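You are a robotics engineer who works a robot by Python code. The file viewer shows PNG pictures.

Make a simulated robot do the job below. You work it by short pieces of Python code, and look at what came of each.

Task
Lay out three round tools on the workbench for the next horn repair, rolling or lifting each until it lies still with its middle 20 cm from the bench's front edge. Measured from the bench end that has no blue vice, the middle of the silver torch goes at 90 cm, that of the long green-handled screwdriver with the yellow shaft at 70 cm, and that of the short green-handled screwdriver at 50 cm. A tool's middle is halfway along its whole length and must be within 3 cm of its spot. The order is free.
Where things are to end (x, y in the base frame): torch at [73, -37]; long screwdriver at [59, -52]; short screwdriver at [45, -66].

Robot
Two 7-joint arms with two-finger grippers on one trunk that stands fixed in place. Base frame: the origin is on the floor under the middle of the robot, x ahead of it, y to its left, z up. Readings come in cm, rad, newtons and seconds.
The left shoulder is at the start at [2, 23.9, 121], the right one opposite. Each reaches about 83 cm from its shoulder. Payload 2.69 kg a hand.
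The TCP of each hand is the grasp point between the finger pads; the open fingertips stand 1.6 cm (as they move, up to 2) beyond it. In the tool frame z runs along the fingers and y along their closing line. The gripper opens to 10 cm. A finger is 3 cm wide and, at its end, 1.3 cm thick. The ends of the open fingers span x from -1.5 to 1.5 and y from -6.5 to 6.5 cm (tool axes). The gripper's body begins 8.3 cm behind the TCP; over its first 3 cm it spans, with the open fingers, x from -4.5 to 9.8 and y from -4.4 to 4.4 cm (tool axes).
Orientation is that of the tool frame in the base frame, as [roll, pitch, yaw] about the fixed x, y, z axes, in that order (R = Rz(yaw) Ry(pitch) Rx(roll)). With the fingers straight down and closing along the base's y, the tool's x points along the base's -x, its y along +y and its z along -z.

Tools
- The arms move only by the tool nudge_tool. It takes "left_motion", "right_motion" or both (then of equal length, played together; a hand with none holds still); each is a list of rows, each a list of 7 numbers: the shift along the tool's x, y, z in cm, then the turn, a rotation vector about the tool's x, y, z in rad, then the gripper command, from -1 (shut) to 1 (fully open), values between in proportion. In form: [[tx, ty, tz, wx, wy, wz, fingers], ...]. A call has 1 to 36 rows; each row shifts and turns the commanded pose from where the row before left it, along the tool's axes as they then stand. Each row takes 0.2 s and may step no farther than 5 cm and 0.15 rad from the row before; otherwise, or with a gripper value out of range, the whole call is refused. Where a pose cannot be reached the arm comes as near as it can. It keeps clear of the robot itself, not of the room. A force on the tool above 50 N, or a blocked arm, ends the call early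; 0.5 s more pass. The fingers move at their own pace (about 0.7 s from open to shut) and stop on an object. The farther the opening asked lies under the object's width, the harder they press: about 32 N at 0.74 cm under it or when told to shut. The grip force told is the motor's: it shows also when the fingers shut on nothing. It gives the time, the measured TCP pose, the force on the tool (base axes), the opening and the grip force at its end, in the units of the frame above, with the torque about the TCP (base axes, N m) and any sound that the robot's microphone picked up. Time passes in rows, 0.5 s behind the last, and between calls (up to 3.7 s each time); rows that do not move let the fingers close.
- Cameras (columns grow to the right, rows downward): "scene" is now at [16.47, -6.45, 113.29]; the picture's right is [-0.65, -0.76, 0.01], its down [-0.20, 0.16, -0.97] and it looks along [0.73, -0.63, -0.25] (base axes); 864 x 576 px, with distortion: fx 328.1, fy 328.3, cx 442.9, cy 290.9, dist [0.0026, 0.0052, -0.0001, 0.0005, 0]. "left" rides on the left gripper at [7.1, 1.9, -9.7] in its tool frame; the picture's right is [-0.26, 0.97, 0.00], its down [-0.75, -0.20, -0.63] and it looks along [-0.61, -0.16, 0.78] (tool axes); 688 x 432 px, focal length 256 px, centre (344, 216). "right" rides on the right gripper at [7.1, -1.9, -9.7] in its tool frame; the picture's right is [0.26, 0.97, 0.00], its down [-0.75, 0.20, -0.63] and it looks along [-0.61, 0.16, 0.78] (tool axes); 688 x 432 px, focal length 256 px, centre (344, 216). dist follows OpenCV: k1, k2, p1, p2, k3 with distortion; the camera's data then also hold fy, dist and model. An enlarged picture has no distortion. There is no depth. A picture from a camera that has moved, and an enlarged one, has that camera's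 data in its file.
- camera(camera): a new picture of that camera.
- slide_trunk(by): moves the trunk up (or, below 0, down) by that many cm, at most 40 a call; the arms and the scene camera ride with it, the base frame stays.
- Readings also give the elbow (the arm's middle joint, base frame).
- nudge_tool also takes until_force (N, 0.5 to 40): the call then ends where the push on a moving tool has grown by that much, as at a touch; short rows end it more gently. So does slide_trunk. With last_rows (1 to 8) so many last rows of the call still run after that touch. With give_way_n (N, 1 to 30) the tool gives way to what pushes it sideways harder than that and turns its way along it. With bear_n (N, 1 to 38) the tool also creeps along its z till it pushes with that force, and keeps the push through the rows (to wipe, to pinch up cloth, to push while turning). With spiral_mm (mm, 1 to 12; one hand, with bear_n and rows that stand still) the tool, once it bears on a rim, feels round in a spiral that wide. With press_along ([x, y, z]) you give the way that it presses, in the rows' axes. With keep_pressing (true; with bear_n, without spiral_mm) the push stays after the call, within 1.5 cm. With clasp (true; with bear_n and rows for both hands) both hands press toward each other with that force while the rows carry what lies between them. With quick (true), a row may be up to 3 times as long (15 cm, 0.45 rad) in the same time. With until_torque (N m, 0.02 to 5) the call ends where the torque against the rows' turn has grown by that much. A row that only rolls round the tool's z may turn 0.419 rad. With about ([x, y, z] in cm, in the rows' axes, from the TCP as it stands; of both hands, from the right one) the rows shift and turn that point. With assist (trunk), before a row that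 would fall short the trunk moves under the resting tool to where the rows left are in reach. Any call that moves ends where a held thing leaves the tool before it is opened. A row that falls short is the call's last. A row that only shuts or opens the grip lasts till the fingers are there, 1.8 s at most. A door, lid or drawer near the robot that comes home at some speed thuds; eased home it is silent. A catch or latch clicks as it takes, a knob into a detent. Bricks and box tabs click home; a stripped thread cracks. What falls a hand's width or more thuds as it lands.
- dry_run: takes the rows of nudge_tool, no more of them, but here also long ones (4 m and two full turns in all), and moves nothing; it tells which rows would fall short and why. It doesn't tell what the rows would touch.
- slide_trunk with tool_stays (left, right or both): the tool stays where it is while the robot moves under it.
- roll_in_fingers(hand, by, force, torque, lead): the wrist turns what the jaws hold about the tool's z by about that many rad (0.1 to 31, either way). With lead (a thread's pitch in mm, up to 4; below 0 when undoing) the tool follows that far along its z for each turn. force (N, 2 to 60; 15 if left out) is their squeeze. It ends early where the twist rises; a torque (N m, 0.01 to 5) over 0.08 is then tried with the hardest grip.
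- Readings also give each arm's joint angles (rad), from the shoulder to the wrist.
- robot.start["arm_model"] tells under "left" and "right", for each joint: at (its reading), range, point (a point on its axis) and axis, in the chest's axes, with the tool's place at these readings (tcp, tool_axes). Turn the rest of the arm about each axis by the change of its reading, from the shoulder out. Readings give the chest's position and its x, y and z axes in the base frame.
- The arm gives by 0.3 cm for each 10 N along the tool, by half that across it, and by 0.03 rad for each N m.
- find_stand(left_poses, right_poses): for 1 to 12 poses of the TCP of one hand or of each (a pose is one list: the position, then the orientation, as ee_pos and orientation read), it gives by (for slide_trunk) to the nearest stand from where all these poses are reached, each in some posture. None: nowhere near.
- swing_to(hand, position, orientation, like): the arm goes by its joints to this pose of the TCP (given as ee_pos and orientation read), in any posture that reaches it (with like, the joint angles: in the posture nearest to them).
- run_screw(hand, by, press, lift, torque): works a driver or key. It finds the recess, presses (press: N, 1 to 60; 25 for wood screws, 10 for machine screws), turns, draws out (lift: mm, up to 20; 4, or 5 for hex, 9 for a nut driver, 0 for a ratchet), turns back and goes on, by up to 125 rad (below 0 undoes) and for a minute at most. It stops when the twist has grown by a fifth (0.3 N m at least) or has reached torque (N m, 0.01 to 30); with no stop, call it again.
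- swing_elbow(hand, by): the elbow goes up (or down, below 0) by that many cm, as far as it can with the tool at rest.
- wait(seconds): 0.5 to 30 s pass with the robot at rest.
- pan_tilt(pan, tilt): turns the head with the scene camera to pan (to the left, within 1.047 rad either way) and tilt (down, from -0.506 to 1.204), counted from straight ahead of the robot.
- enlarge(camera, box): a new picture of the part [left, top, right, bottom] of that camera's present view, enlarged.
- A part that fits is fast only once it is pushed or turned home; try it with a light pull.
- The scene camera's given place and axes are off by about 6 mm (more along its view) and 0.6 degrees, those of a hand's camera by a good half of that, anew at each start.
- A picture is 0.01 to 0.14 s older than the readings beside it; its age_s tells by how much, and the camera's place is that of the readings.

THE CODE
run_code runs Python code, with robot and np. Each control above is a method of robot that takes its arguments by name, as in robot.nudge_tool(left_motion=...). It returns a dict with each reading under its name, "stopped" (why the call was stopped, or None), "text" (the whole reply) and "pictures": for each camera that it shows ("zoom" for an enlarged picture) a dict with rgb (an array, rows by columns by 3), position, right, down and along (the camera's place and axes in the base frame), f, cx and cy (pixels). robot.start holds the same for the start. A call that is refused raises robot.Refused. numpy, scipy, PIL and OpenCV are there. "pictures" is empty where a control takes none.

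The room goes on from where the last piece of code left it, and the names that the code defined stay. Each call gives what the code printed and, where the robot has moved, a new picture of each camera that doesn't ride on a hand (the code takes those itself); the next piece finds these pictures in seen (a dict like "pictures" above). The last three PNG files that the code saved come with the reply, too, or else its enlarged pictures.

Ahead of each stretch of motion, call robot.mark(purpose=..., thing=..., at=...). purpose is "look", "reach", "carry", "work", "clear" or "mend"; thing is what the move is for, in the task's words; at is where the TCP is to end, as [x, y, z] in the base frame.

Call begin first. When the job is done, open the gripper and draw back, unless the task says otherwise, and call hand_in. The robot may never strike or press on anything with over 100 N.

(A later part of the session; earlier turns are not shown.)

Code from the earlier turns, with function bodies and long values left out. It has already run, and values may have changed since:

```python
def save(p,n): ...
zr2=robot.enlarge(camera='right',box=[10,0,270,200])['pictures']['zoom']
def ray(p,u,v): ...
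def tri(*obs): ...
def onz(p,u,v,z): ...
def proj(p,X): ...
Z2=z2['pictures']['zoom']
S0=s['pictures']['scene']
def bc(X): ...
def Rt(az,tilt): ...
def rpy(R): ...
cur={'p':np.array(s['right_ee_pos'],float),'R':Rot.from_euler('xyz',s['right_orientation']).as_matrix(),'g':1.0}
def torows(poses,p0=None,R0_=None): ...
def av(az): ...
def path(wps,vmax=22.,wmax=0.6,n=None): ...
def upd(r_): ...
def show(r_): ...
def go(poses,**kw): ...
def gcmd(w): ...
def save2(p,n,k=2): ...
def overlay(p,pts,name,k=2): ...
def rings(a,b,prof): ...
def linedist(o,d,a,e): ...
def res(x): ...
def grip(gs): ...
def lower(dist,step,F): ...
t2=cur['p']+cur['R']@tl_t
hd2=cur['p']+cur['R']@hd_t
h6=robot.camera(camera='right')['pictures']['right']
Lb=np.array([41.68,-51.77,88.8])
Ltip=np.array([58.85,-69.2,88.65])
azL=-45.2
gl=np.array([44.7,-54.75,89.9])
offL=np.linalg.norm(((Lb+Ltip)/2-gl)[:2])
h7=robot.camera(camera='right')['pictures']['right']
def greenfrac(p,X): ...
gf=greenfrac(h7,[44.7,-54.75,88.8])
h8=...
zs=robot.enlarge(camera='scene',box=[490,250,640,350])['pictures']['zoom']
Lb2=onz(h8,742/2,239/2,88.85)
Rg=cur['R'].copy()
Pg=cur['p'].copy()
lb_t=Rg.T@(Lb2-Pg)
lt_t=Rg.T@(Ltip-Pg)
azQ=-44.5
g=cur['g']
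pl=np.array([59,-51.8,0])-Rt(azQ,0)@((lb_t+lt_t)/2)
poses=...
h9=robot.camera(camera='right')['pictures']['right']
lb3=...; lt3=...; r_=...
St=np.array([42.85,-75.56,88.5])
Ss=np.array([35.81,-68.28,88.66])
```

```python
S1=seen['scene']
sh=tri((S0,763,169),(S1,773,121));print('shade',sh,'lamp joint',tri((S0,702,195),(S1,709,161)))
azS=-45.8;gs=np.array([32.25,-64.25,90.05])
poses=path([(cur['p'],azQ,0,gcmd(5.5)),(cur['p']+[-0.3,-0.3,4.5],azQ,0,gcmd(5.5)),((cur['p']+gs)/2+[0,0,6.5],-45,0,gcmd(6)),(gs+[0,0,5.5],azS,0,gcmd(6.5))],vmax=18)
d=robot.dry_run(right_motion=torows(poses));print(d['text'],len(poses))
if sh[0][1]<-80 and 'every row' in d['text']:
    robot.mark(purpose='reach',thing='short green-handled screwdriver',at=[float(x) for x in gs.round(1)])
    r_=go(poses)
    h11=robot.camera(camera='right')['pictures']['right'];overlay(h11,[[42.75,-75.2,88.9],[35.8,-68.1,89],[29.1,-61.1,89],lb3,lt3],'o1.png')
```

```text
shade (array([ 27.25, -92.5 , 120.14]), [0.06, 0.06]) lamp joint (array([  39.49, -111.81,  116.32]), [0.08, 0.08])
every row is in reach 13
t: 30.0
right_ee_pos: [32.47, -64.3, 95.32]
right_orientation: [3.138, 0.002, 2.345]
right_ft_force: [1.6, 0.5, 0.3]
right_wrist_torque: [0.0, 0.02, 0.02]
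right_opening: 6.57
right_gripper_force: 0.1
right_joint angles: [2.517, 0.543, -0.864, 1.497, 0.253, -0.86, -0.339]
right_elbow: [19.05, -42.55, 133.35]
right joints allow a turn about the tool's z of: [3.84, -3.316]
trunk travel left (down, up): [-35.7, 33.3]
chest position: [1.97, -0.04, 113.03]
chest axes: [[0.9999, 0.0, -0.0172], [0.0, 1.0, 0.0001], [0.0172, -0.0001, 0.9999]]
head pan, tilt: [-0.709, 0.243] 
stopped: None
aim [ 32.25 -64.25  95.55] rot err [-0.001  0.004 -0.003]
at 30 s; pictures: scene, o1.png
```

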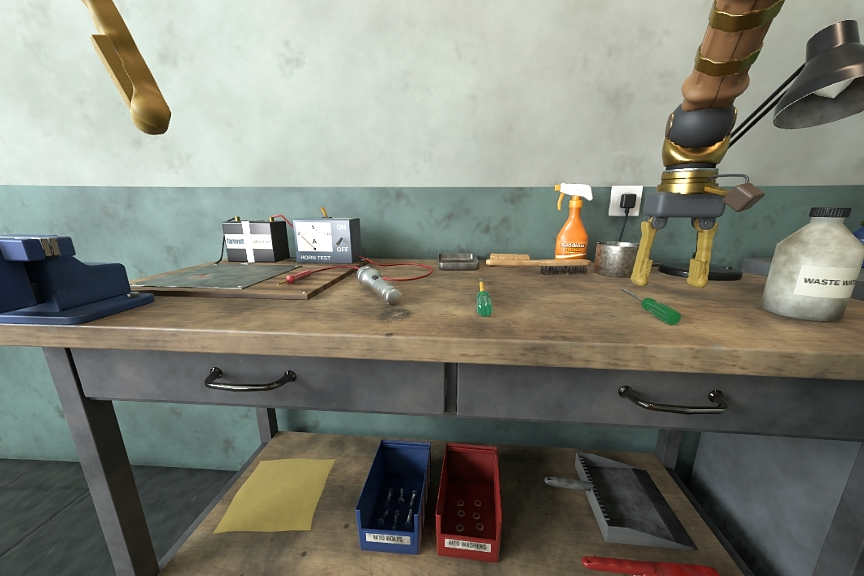

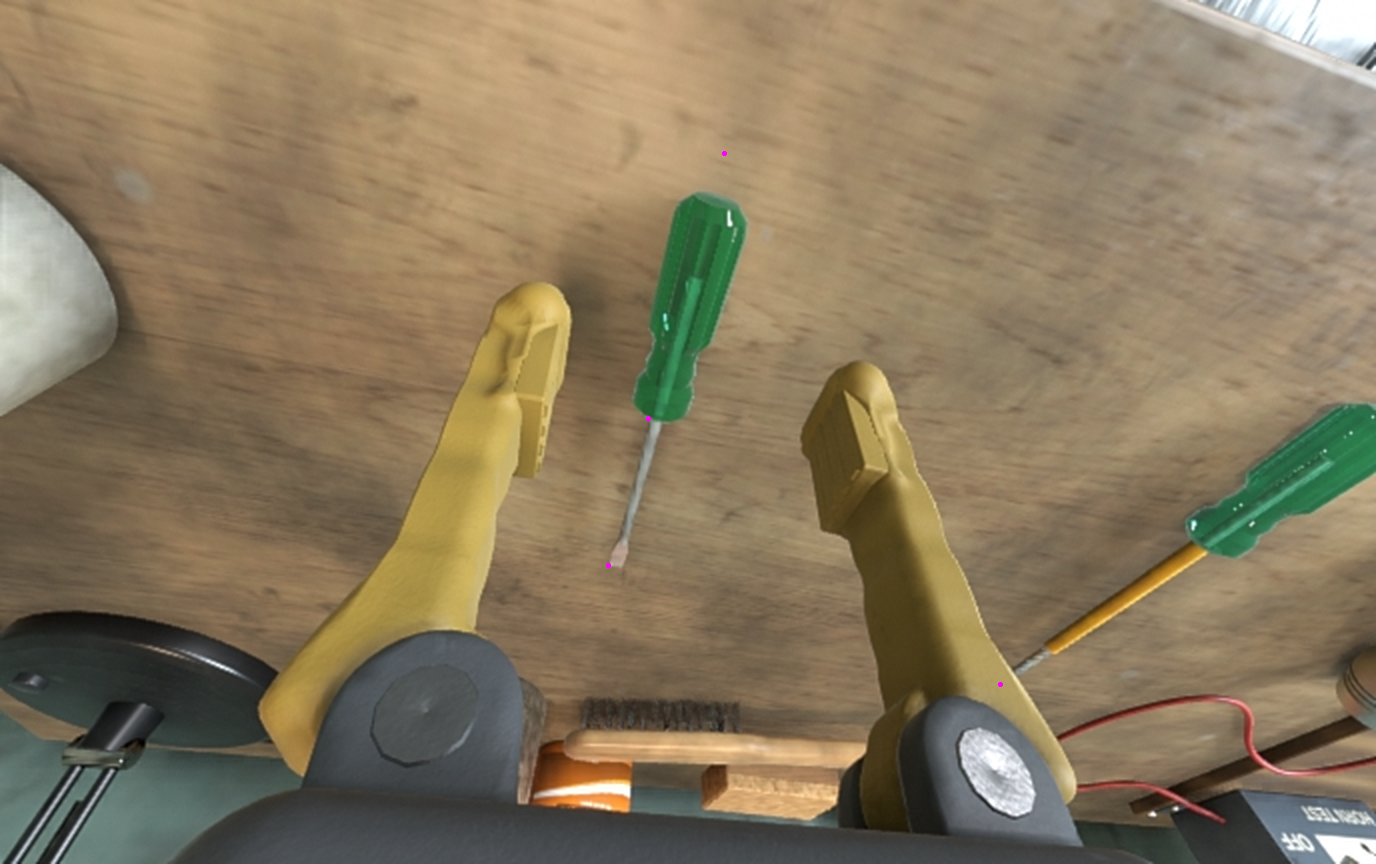

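```python
print('tip',tri((h11,616/2,567/2),(h6,273/2,479/2),(h7,177/2,590/2)),'start',tri((h11,655/2,421/2),(h6,201/2,266/2),(h7,31/2,365/2)))
for z in (88.9,89.1):
    Sb=onz(h11,715/2,202/2,z);St=onz(h11,616/2,567/2,z);print(Sb,St,np.linalg.norm(St-Sb),np.degrees(np.arctan2(*(St-Sb)[1::-1])))
    for a,b in(((673,215),(745,235)),((650,326),(712,343)),((636,393),(693,408))):
        A=onz(h11,a[0]/2,a[1]/2,z);B=onz(h11,b[0]/2,b[1]/2,z);print((A+B)/2,np.linalg.norm(A-B),np.linalg.norm((A+B)/2-Sb))
```

```text
tip (array([ 42.71, -74.62,  89.21]), [0.03, 0.03, 0.01]) start (array([ 35.86, -67.76,  89.21]), [0.07, 0.11, 0.04])
[ 30.11486309 -61.94944861  88.9       ] [ 43.08746811 -74.94085086  88.9       ] 18.35933041816426 -45.041480562625296
[ 30.61037068 -62.416223    88.9       ] 2.284941364538838 0.6807393829780569
[ 33.35589766 -65.0830869   88.9       ] 2.2672516012593604 4.508214055908732
[ 35.45970168 -67.10683746  88.9       ] 2.2908738400555797 7.427379032261557
[ 30.06355557 -61.93062756  89.1       ] [ 42.87440741 -74.76004225  89.1       ] 18.130411086266964 -45.04148056262528
[ 30.55288476 -62.39158182  89.1       ] 2.256450823833868 0.6722513607464121
[ 33.26417823 -65.02519305  89.1       ] 2.238981631168849 4.4520019105732125
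[ 35.34175028 -67.02370981  89.1       ] 2.262309328334183 7.334768321136111
at 30 s; pictures: none, as the robot has not moved
```

```python
Sb=np.array([30.08,-61.97,88.95]);St=np.array([42.9,-74.85,88.95]);azS=-45.0
gs=np.array([32.35,-64.2,89.95])
robot.mark(purpose='reach',thing='short green-handled screwdriver',at=[float(x) for x in gs.round(1)])
r_=go(path([(cur['p'],-45.6,0,gcmd(6.5)),(gs,azS,0,gcmd(4.8))],vmax=8))
h12=robot.camera(camera='right')['pictures']['right'];overlay(h12,[Sb,St],'o1.png')
gf=greenfrac(h12,[32.35,-64.2,88.9]);print('green',gf)
if gf>0.6 and abs(r_['right_ft_force'][2])<3:
    r_=grip([gcmd(1.25)])
    h13=robot.camera(camera='right')['pictures']['right'];overlay(h13,[Sb,St],'o2.png')
zs=robot.enlarge(camera='scene',box=[590,255,740,355])['pictures']['zoom'];save(zs,'o3.png')
```

```text
t: 31.6
right_ee_pos: [32.34, -64.16, 89.91]
right_orientation: [3.14, 0.0, 2.353]
right_ft_force: [-0.6, 0.1, 2.5]
right_wrist_torque: [-0.06, 0.09, 0.01]
right_opening: 4.95
right_gripper_force: 0.2
right_joint angles: [2.429, 0.614, -0.794, 1.504, 0.26, -0.75, -0.354]
right_elbow: [20.0, -44.36, 130.83]
right joints allow a turn about the tool's z of: [3.84, -3.491]
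trunk travel left (down, up): [-35.7, 33.3]
chest position: [1.94, -0.0, 113.04]
chest axes: [[0.9999, 0.0, -0.017], [0.0, 1.0, -0.0003], [0.017, 0.0003, 0.9999]]
head pan, tilt: [-0.709, 0.243] 
stopped: None
aim [ 32.35 -64.2   89.95] rot err [-0.001  0.001  0.003]
green 1.0
t: 33.3
right_ee_pos: [32.18, -64.17, 89.88]
right_orientation: [3.14, -0.001, 2.355]
right_ft_force: [0.2, -0.7, -0.7]
right_mean force: [-0.1, 0.24, 0.97]
right_wrist_torque: [-0.04, -0.01, 0.02]
right_opening: 2.1
right_gripper_force: 31.0
right_joint angles: [2.431, 0.614, -0.796, 1.508, 0.26, -0.75, -0.356]
right_elbow: [20.0, -44.36, 130.83]
right joints allow a turn about the tool's z of: [3.84, -3.491]
trunk travel left (down, up): [-35.7, 33.3]
chest position: [1.97, -0.04, 113.03]
chest axes: [[0.9999, 0.0, -0.0173], [0.0, 1.0, 0.0001], [0.0173, -0.0001, 0.9999]]
head pan, tilt: [-0.709, 0.243] 
stopped: None
at 33 s; pictures: scene, o1.png, o2.png, o3.png
```

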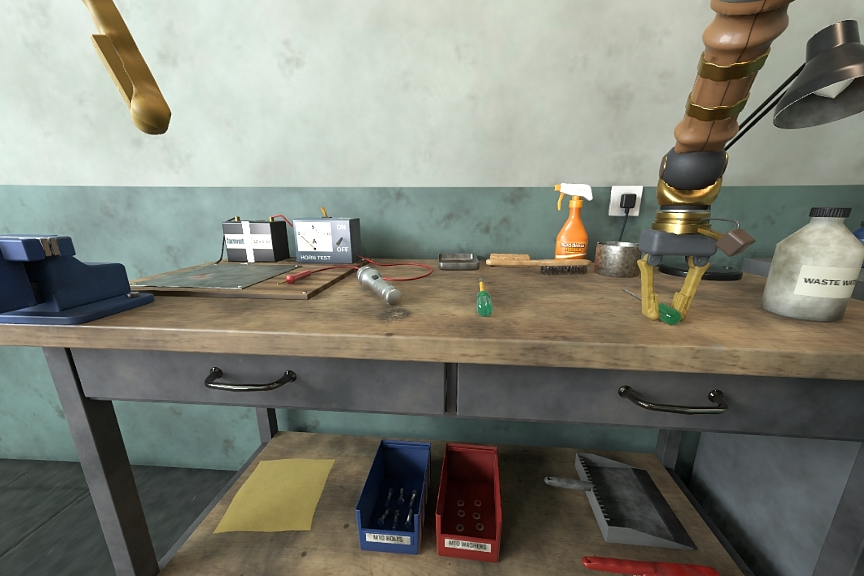

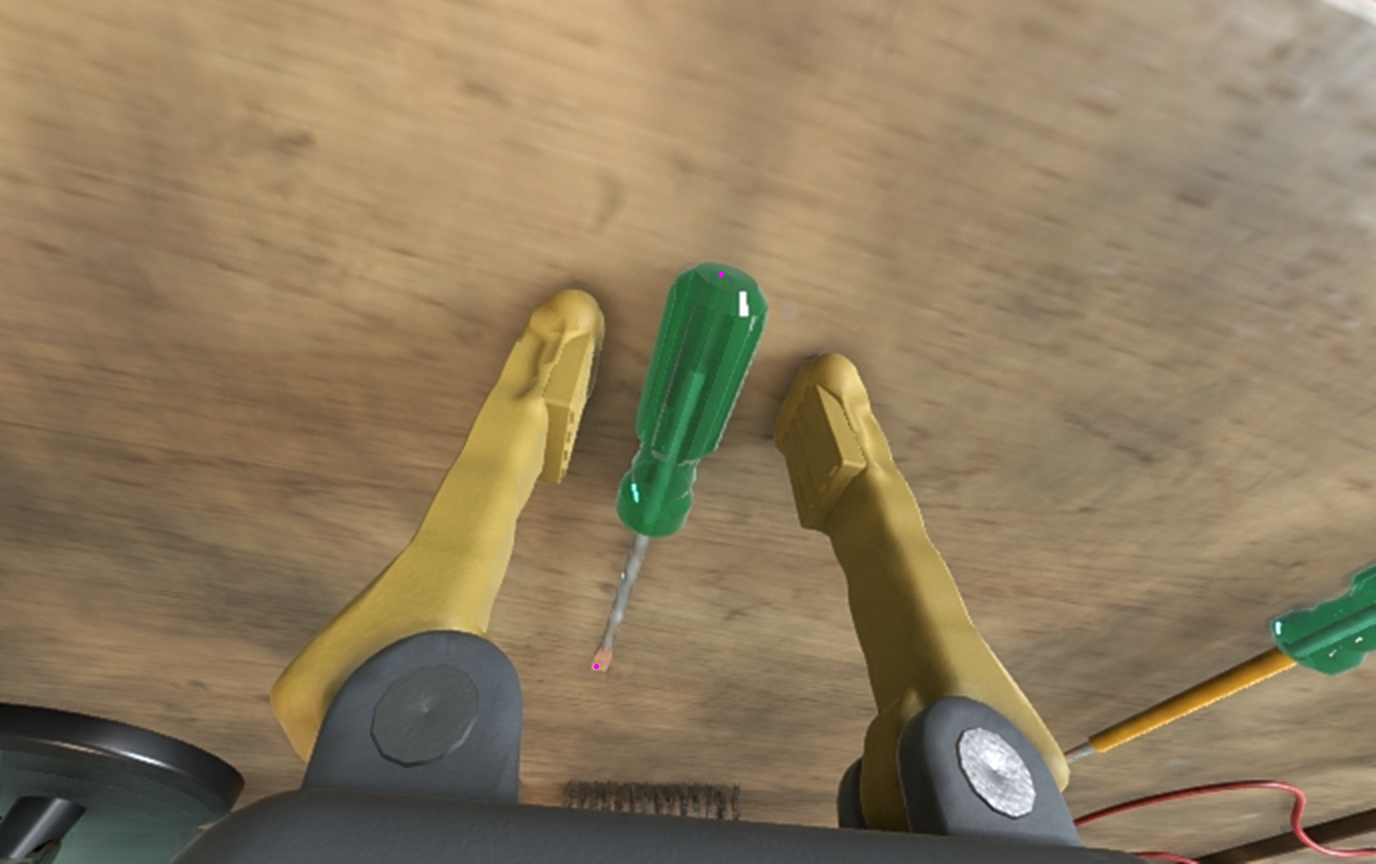

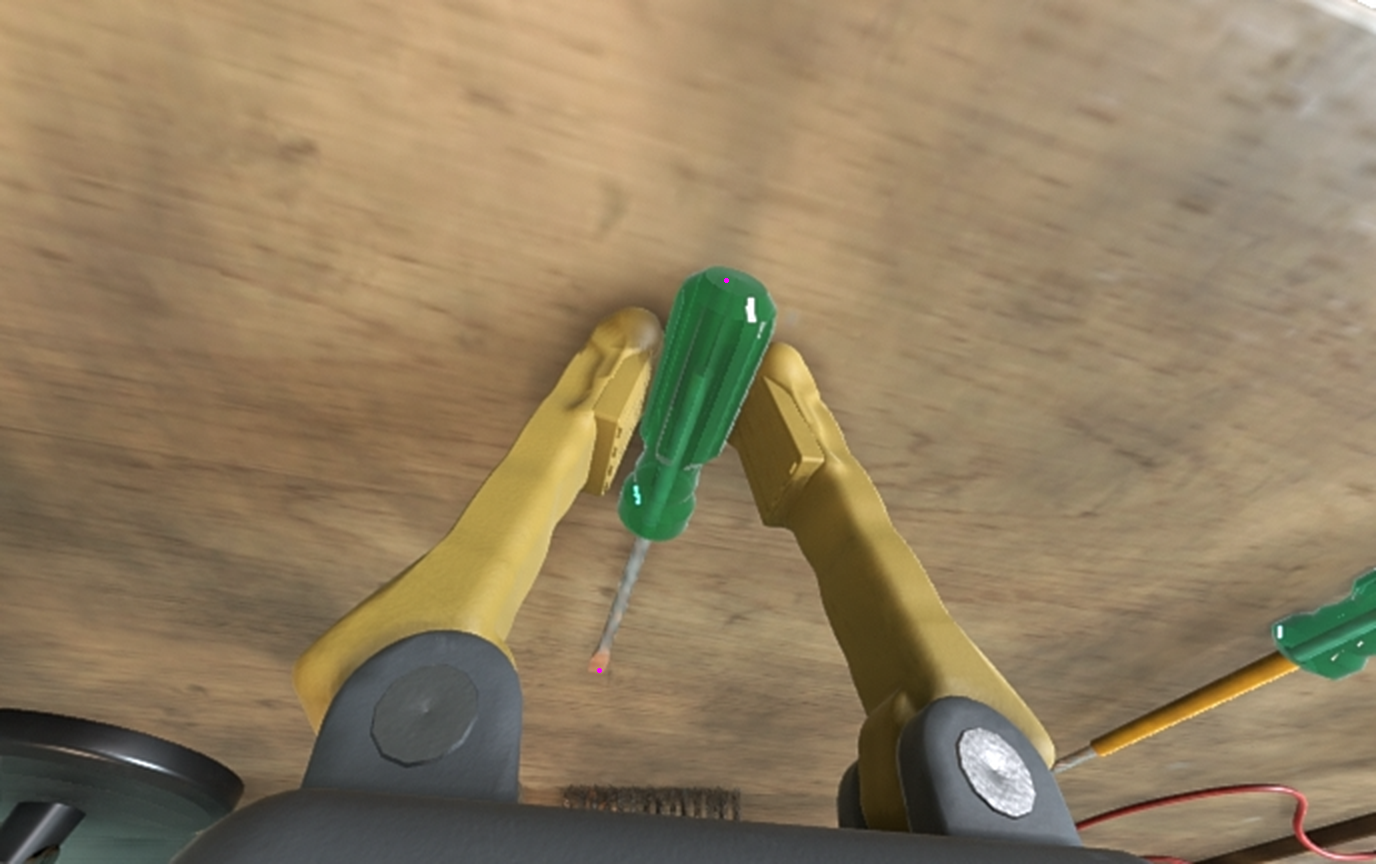

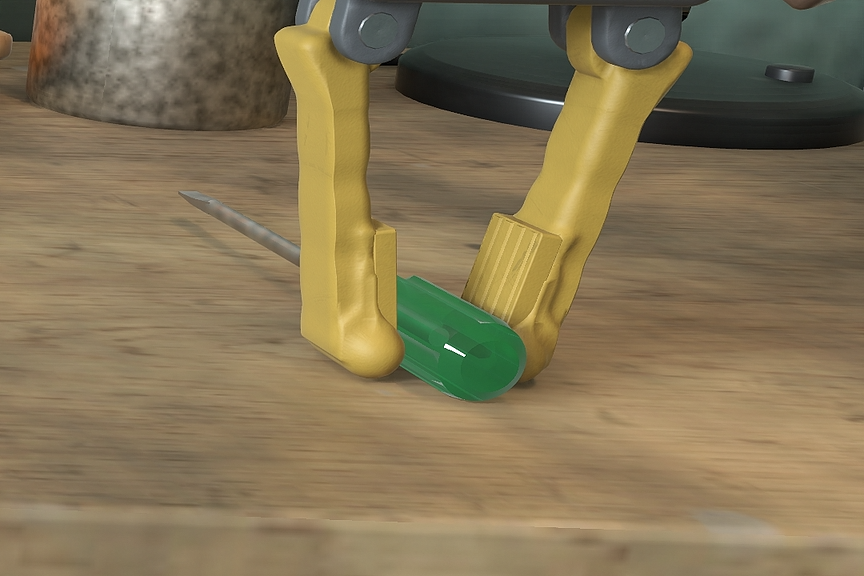

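```python
Rg=cur['R'].copy();Pg=cur['p'].copy();sb_t=Rg.T@(Sb-Pg);st_t=Rg.T@(St-Pg);print(sb_t,st_t)
g=cur['g']
ps=np.array([45.05,-66.05,0])-Rt(azQ,0)@((sb_t+st_t)/2);ps[2]=Pg[2];print(ps)
poses=path([(cur['p'],azS,0,g),(cur['p']+[0.7,0.2,2.6],azS,0,g),(ps+[-0.7,-0.2,2.6],azQ,0,g),(ps+[0,0,0.65],azQ,0,g)],vmax=11)
robot.mark(purpose='carry',thing='short green-handled screwdriver',at=[float(x) for x in ps.round(1)])
r_=go(poses)
if r_['stopped'] is None and abs(r_['right_opening']-2.1)<0.15:
    r_=lower(1.2,0.15,2.5)
sb3=cur['p']+cur['R']@sb_t;st3=cur['p']+cur['R']@st_t;print('mid',(sb3+st3)/2)
h14=robot.camera(camera='right')['pictures']['right'];overlay(h14,[sb3,st3,lb3,lt3],'o1.png')
```

```text
[3.03970993 0.06559262 0.93314583] [-15.13296297   0.04490225   0.91494017]
[ 40.69851748 -61.85126871  89.88      ]
t: 35.5
right_ee_pos: [40.61, -61.8, 90.7]
right_orientation: [3.138, 0.004, 2.361]
right_ft_force: [0.8, -0.4, -0.3]
right_wrist_torque: [-0.03, -0.03, 0.01]
right_opening: 2.1
right_gripper_force: 31.4
right_joint angles: [2.271, 0.531, -0.654, 1.309, 0.293, -0.871, -0.206]
right_elbow: [24.02, -41.96, 128.52]
right joints allow a turn about the tool's z of: [3.491, -3.491]
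trunk travel left (down, up): [-35.7, 33.3]
chest position: [1.98, -0.04, 113.03]
chest axes: [[0.9998, 0.0, -0.0173], [0.0, 1.0, 0.0001], [0.0173, -0.0001, 0.9998]]
head pan, tilt: [-0.709, 0.243] 
stopped: None
aim [ 40.7  -61.85  90.53] rot err [0.    0.005 0.004]
t: 37.4
right_ee_pos: [40.66, -61.84, 89.8]
right_orientation: [3.14, 0.004, 2.363]
right_ft_force: [1.6, -0.7, 0.8]
right_wrist_torque: [0.04, 0.0, 0.01]
right_opening: 2.1
right_gripper_force: 31.4
right_joint angles: [2.255, 0.538, -0.644, 1.307, 0.293, -0.857, -0.206]
right_elbow: [24.08, -41.69, 128.12]
right joints allow a turn about the tool's z of: [3.491, -3.491]
trunk travel left (down, up): [-35.7, 33.3]
chest position: [1.97, -0.04, 113.03]
chest axes: [[0.9999, 0.0, -0.0172], [0.0, 1.0, 0.0], [0.0172, 0.0, 0.9999]]
head pan, tilt: [-0.709, 0.243]
stopped in row 7 (right hand): the force on the tool changed by as much as was asked; the commanded pose now lies on the row's line, as far along as the tool got 
stopped: stopped in row 7 (right hand): the force on the tool changed by as much as was asked; the commanded pose now lies on the row's line, as far along as the tool got
mid [ 45.00703825 -66.0485972   88.90024   ]
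at 37 s; pictures: scene, o1.png
```

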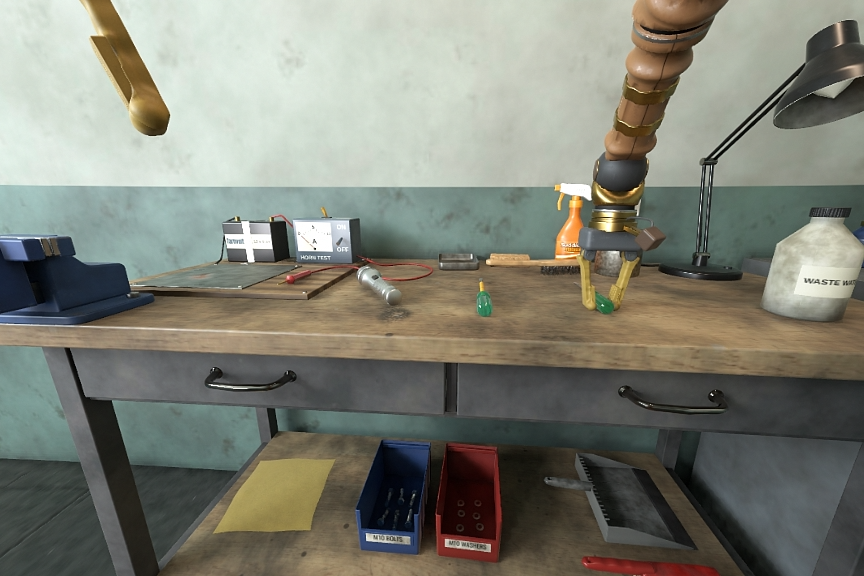

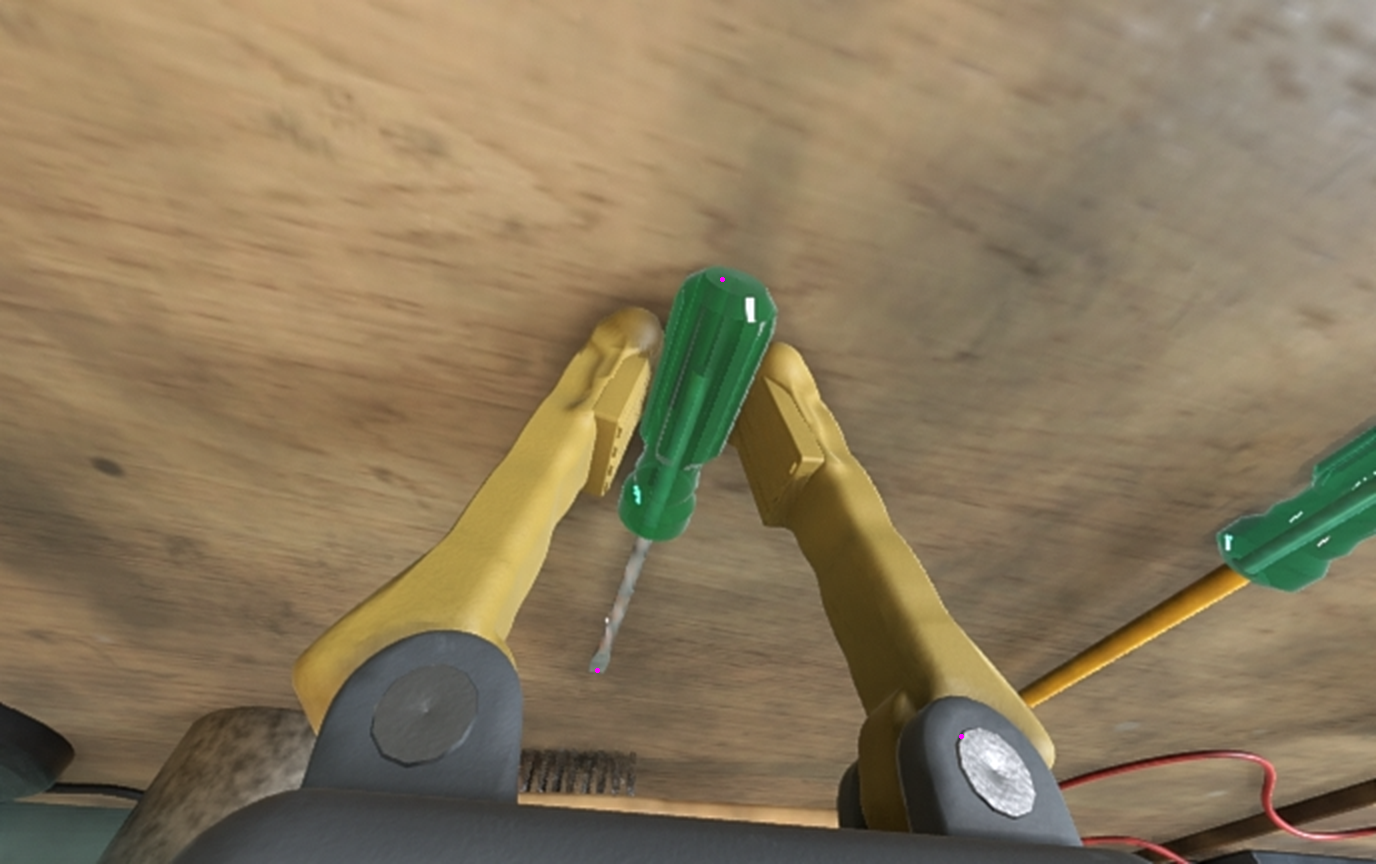

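```python
pe=np.array([41,-48,112.])
robot.mark(purpose='clear',thing='short green-handled screwdriver',at=[float(x) for x in pe])
r_=grip([gcmd(3.0)])
r_=go(path([(cur['p'],azQ,0,gcmd(3.6)),(cur['p']+[0,0,4.5],azQ,0,gcmd(7)),(pe,azQ,0,1)],vmax=18))
h15=robot.camera(camera='right')['pictures']['right'];overlay(h15,[sb3,st3,lb3,lt3,t2,hd2,[73,-37,89.8],[59,-52,88.8],[45,-66,88.9]],'o1.png')
zs=robot.enlarge(camera='scene',box=[330,200,660,400])['pictures']['zoom'];save(zs,'o2.png')
zl6=robot.enlarge(camera='left',box=[0,160,300,360])['pictures']['zoom'];overlay(zl6,[lb3,lt3,t2,hd2],'o3.png')
```

```text
t: 38.0
right_ee_pos: [40.83, -61.71, 89.88]
right_orientation: [3.14, 0.002, 2.363]
right_ft_force: [2.2, 1.3, 2.1]
right_mean force: [0.97, 0.47, 1.96]
right_wrist_torque: [0.0, -0.01, -0.01]
right_opening: 2.93
right_gripper_force: 0.1
right_joint angles: [2.255, 0.538, -0.644, 1.307, 0.293, -0.86, -0.206]
right_elbow: [24.56, -42.19, 128.08]
right joints allow a turn about the tool's z of: [3.491, -3.491]
trunk travel left (down, up): [-35.7, 33.3]
chest position: [1.98, -0.01, 113.04]
chest axes: [[0.9999, 0.0, -0.0173], [0.0, 1.0, -0.0002], [0.0173, 0.0002, 0.9999]]
head pan, tilt: [-0.709, 0.243] 
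stopped: None
t: 41.4
right_ee_pos: [41.0, -48.04, 111.82]
right_orientation: [3.141, 0.001, 2.366]
right_ft_force: [-0.2, 0.8, -0.6]
right_wrist_torque: [0.01, 0.02, 0.01]
right_opening: 9.83
right_gripper_force: 0.0
right_joint angles: [2.69, 0.066, -0.737, 1.557, 0.283, -1.201, -0.028]
right_elbow: [17.99, -27.82, 141.0]
right joints allow a turn about the tool's z of: [3.491, -3.84]
trunk travel left (down, up): [-35.7, 33.3]
chest position: [1.99, -0.16, 113.04]
chest axes: [[0.9999, 0.0, -0.0173], [0.0, 1.0, 0.0001], [0.0173, -0.0001, 0.9999]]
head pan, tilt: [-0.709, 0.243] 
stopped: None
aim [ 41. -48. 112.] rot err [ 0.     0.001 -0.001]
at 41 s; pictures: scene, o1.png, o2.png, o3.png
```

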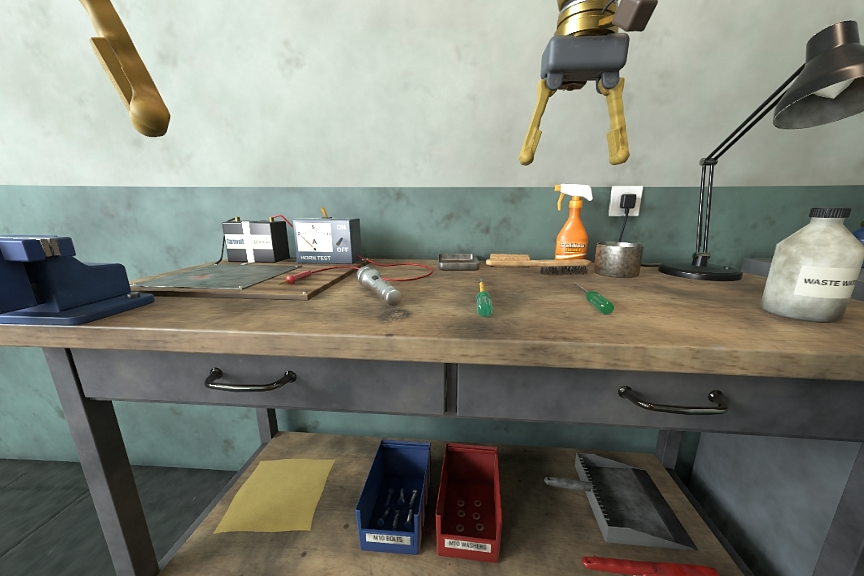

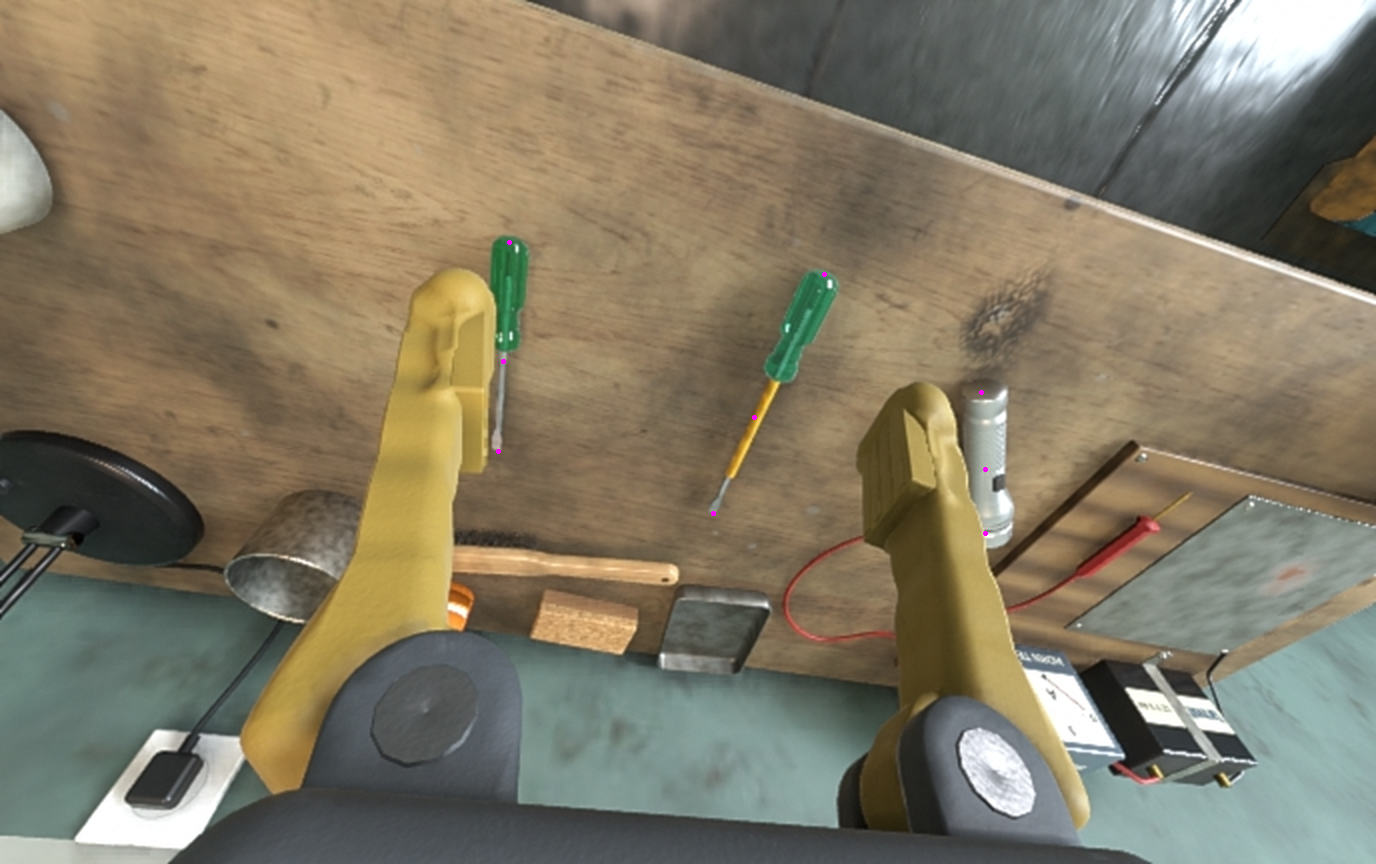

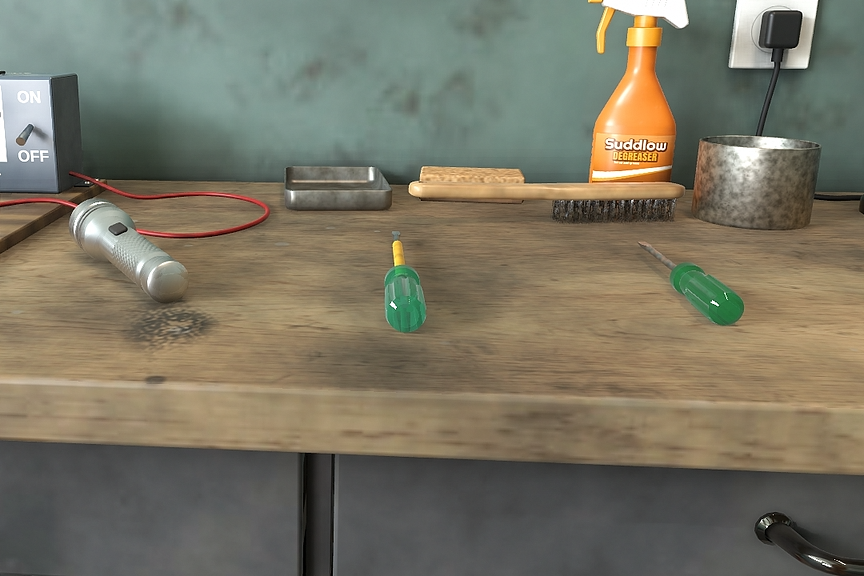

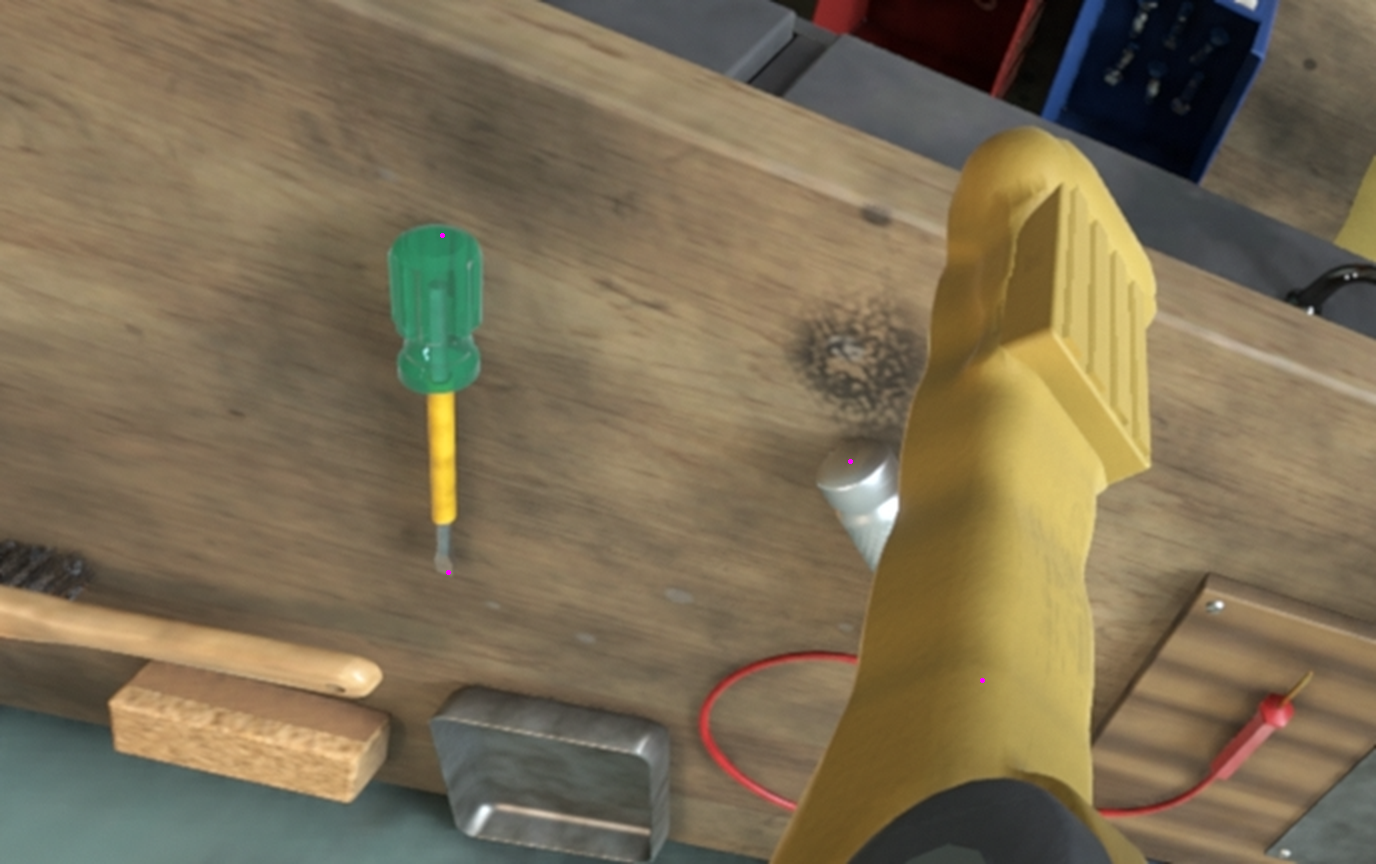

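```python
w=robot.wait(seconds=3);print(w['stopped'],[x for x in w['text'].split('\n') if 'sound' in x.lower()])
h16=robot.camera(camera='right')['pictures']['right']
E=[onz(h15,u/2,v/2,87.8)[:2] for u,v in ((530,1),(1370,294))];e=(E[1]-E[0])/np.linalg.norm(E[1]-E[0]);pts=[]
for nm,a,b,za,zb,T in (('torch',(985,391),(991,531),89.35,90.2,(73,-37)),('long',(824,276),(712,513),88.9,88.8,(59,-52)),('short',(510,241),(497,450),88.9,88.9,(45,-66))):
    A=onz(h15,a[0]/2,a[1]/2,za);B=onz(h15,b[0]/2,b[1]/2,zb);M=((A+B)/2)[:2];pts+=[A,B];d=M-E[0]
    print(nm,M.round(1),'off',round(np.linalg.norm(M-T),2),'from edge',round(abs(d[0]*e[1]-d[1]*e[0]),1))
overlay(h16,pts,'o1.png')
```

```text
None []
torch [ 72.9 -36.8] off 0.25 from edge 20.2
long [ 58.9 -51.7] off 0.35 from edge 20.9
short [ 44.9 -66. ] off 0.13 from edge 21.2
at 44 s; pictures: scene, o1.png
```

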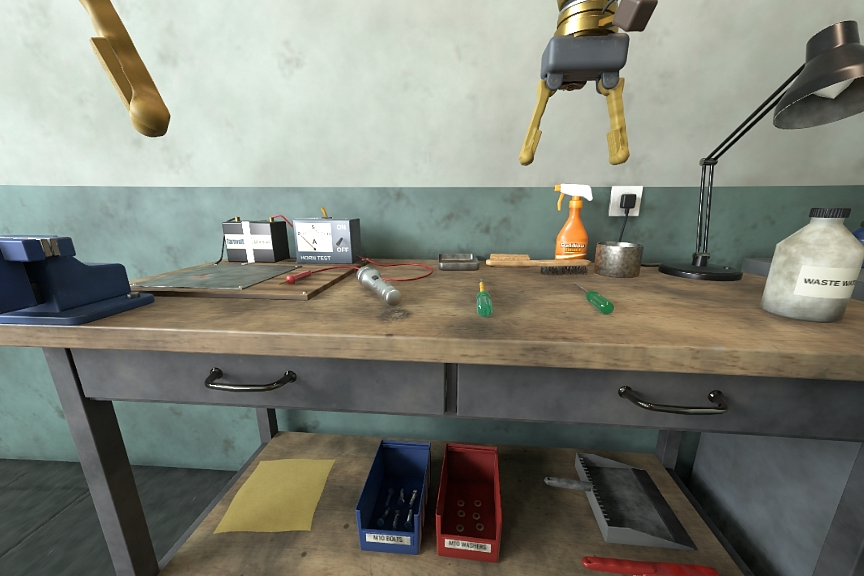

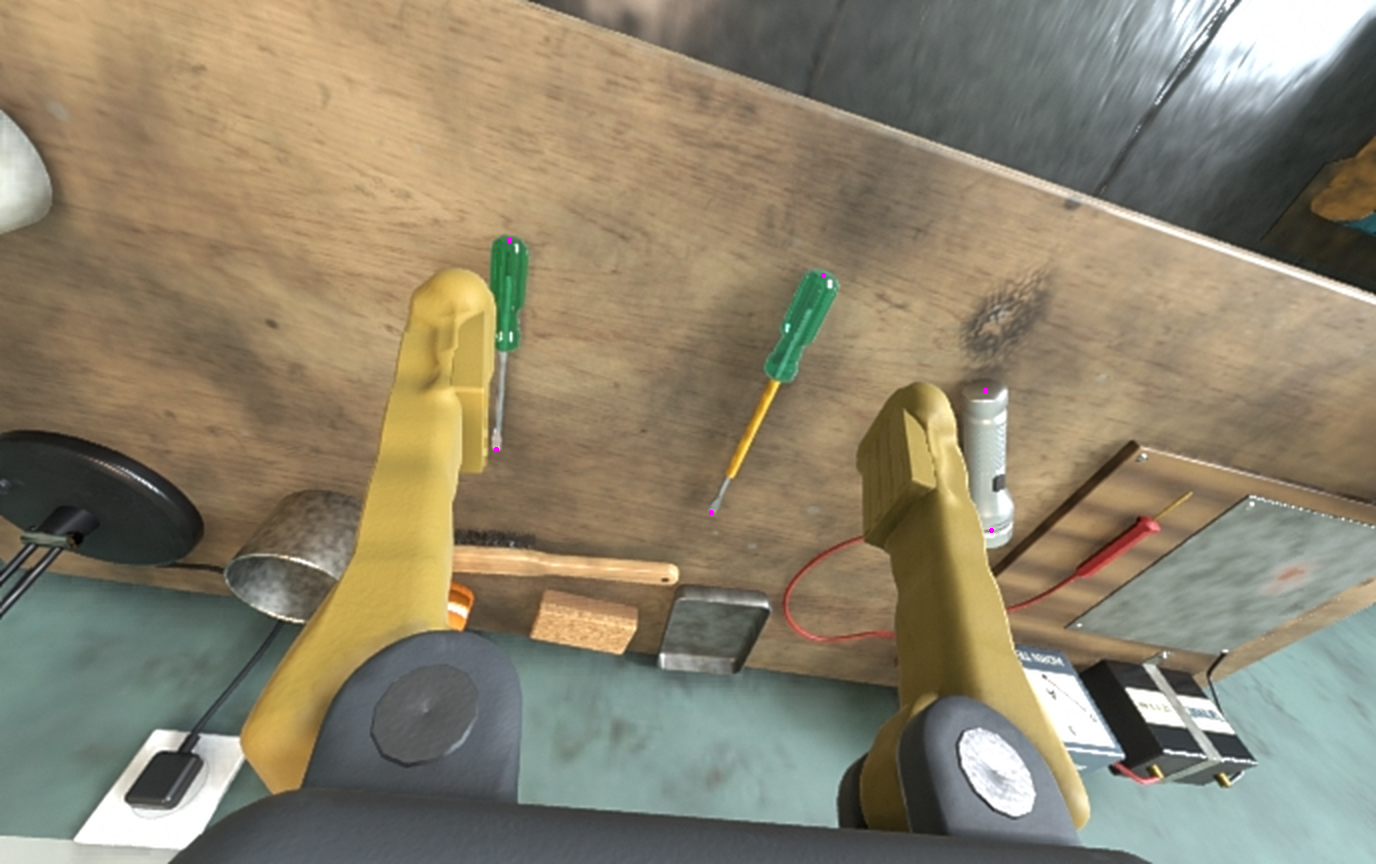

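Request:
hand_in()

```text
Handed in.
```

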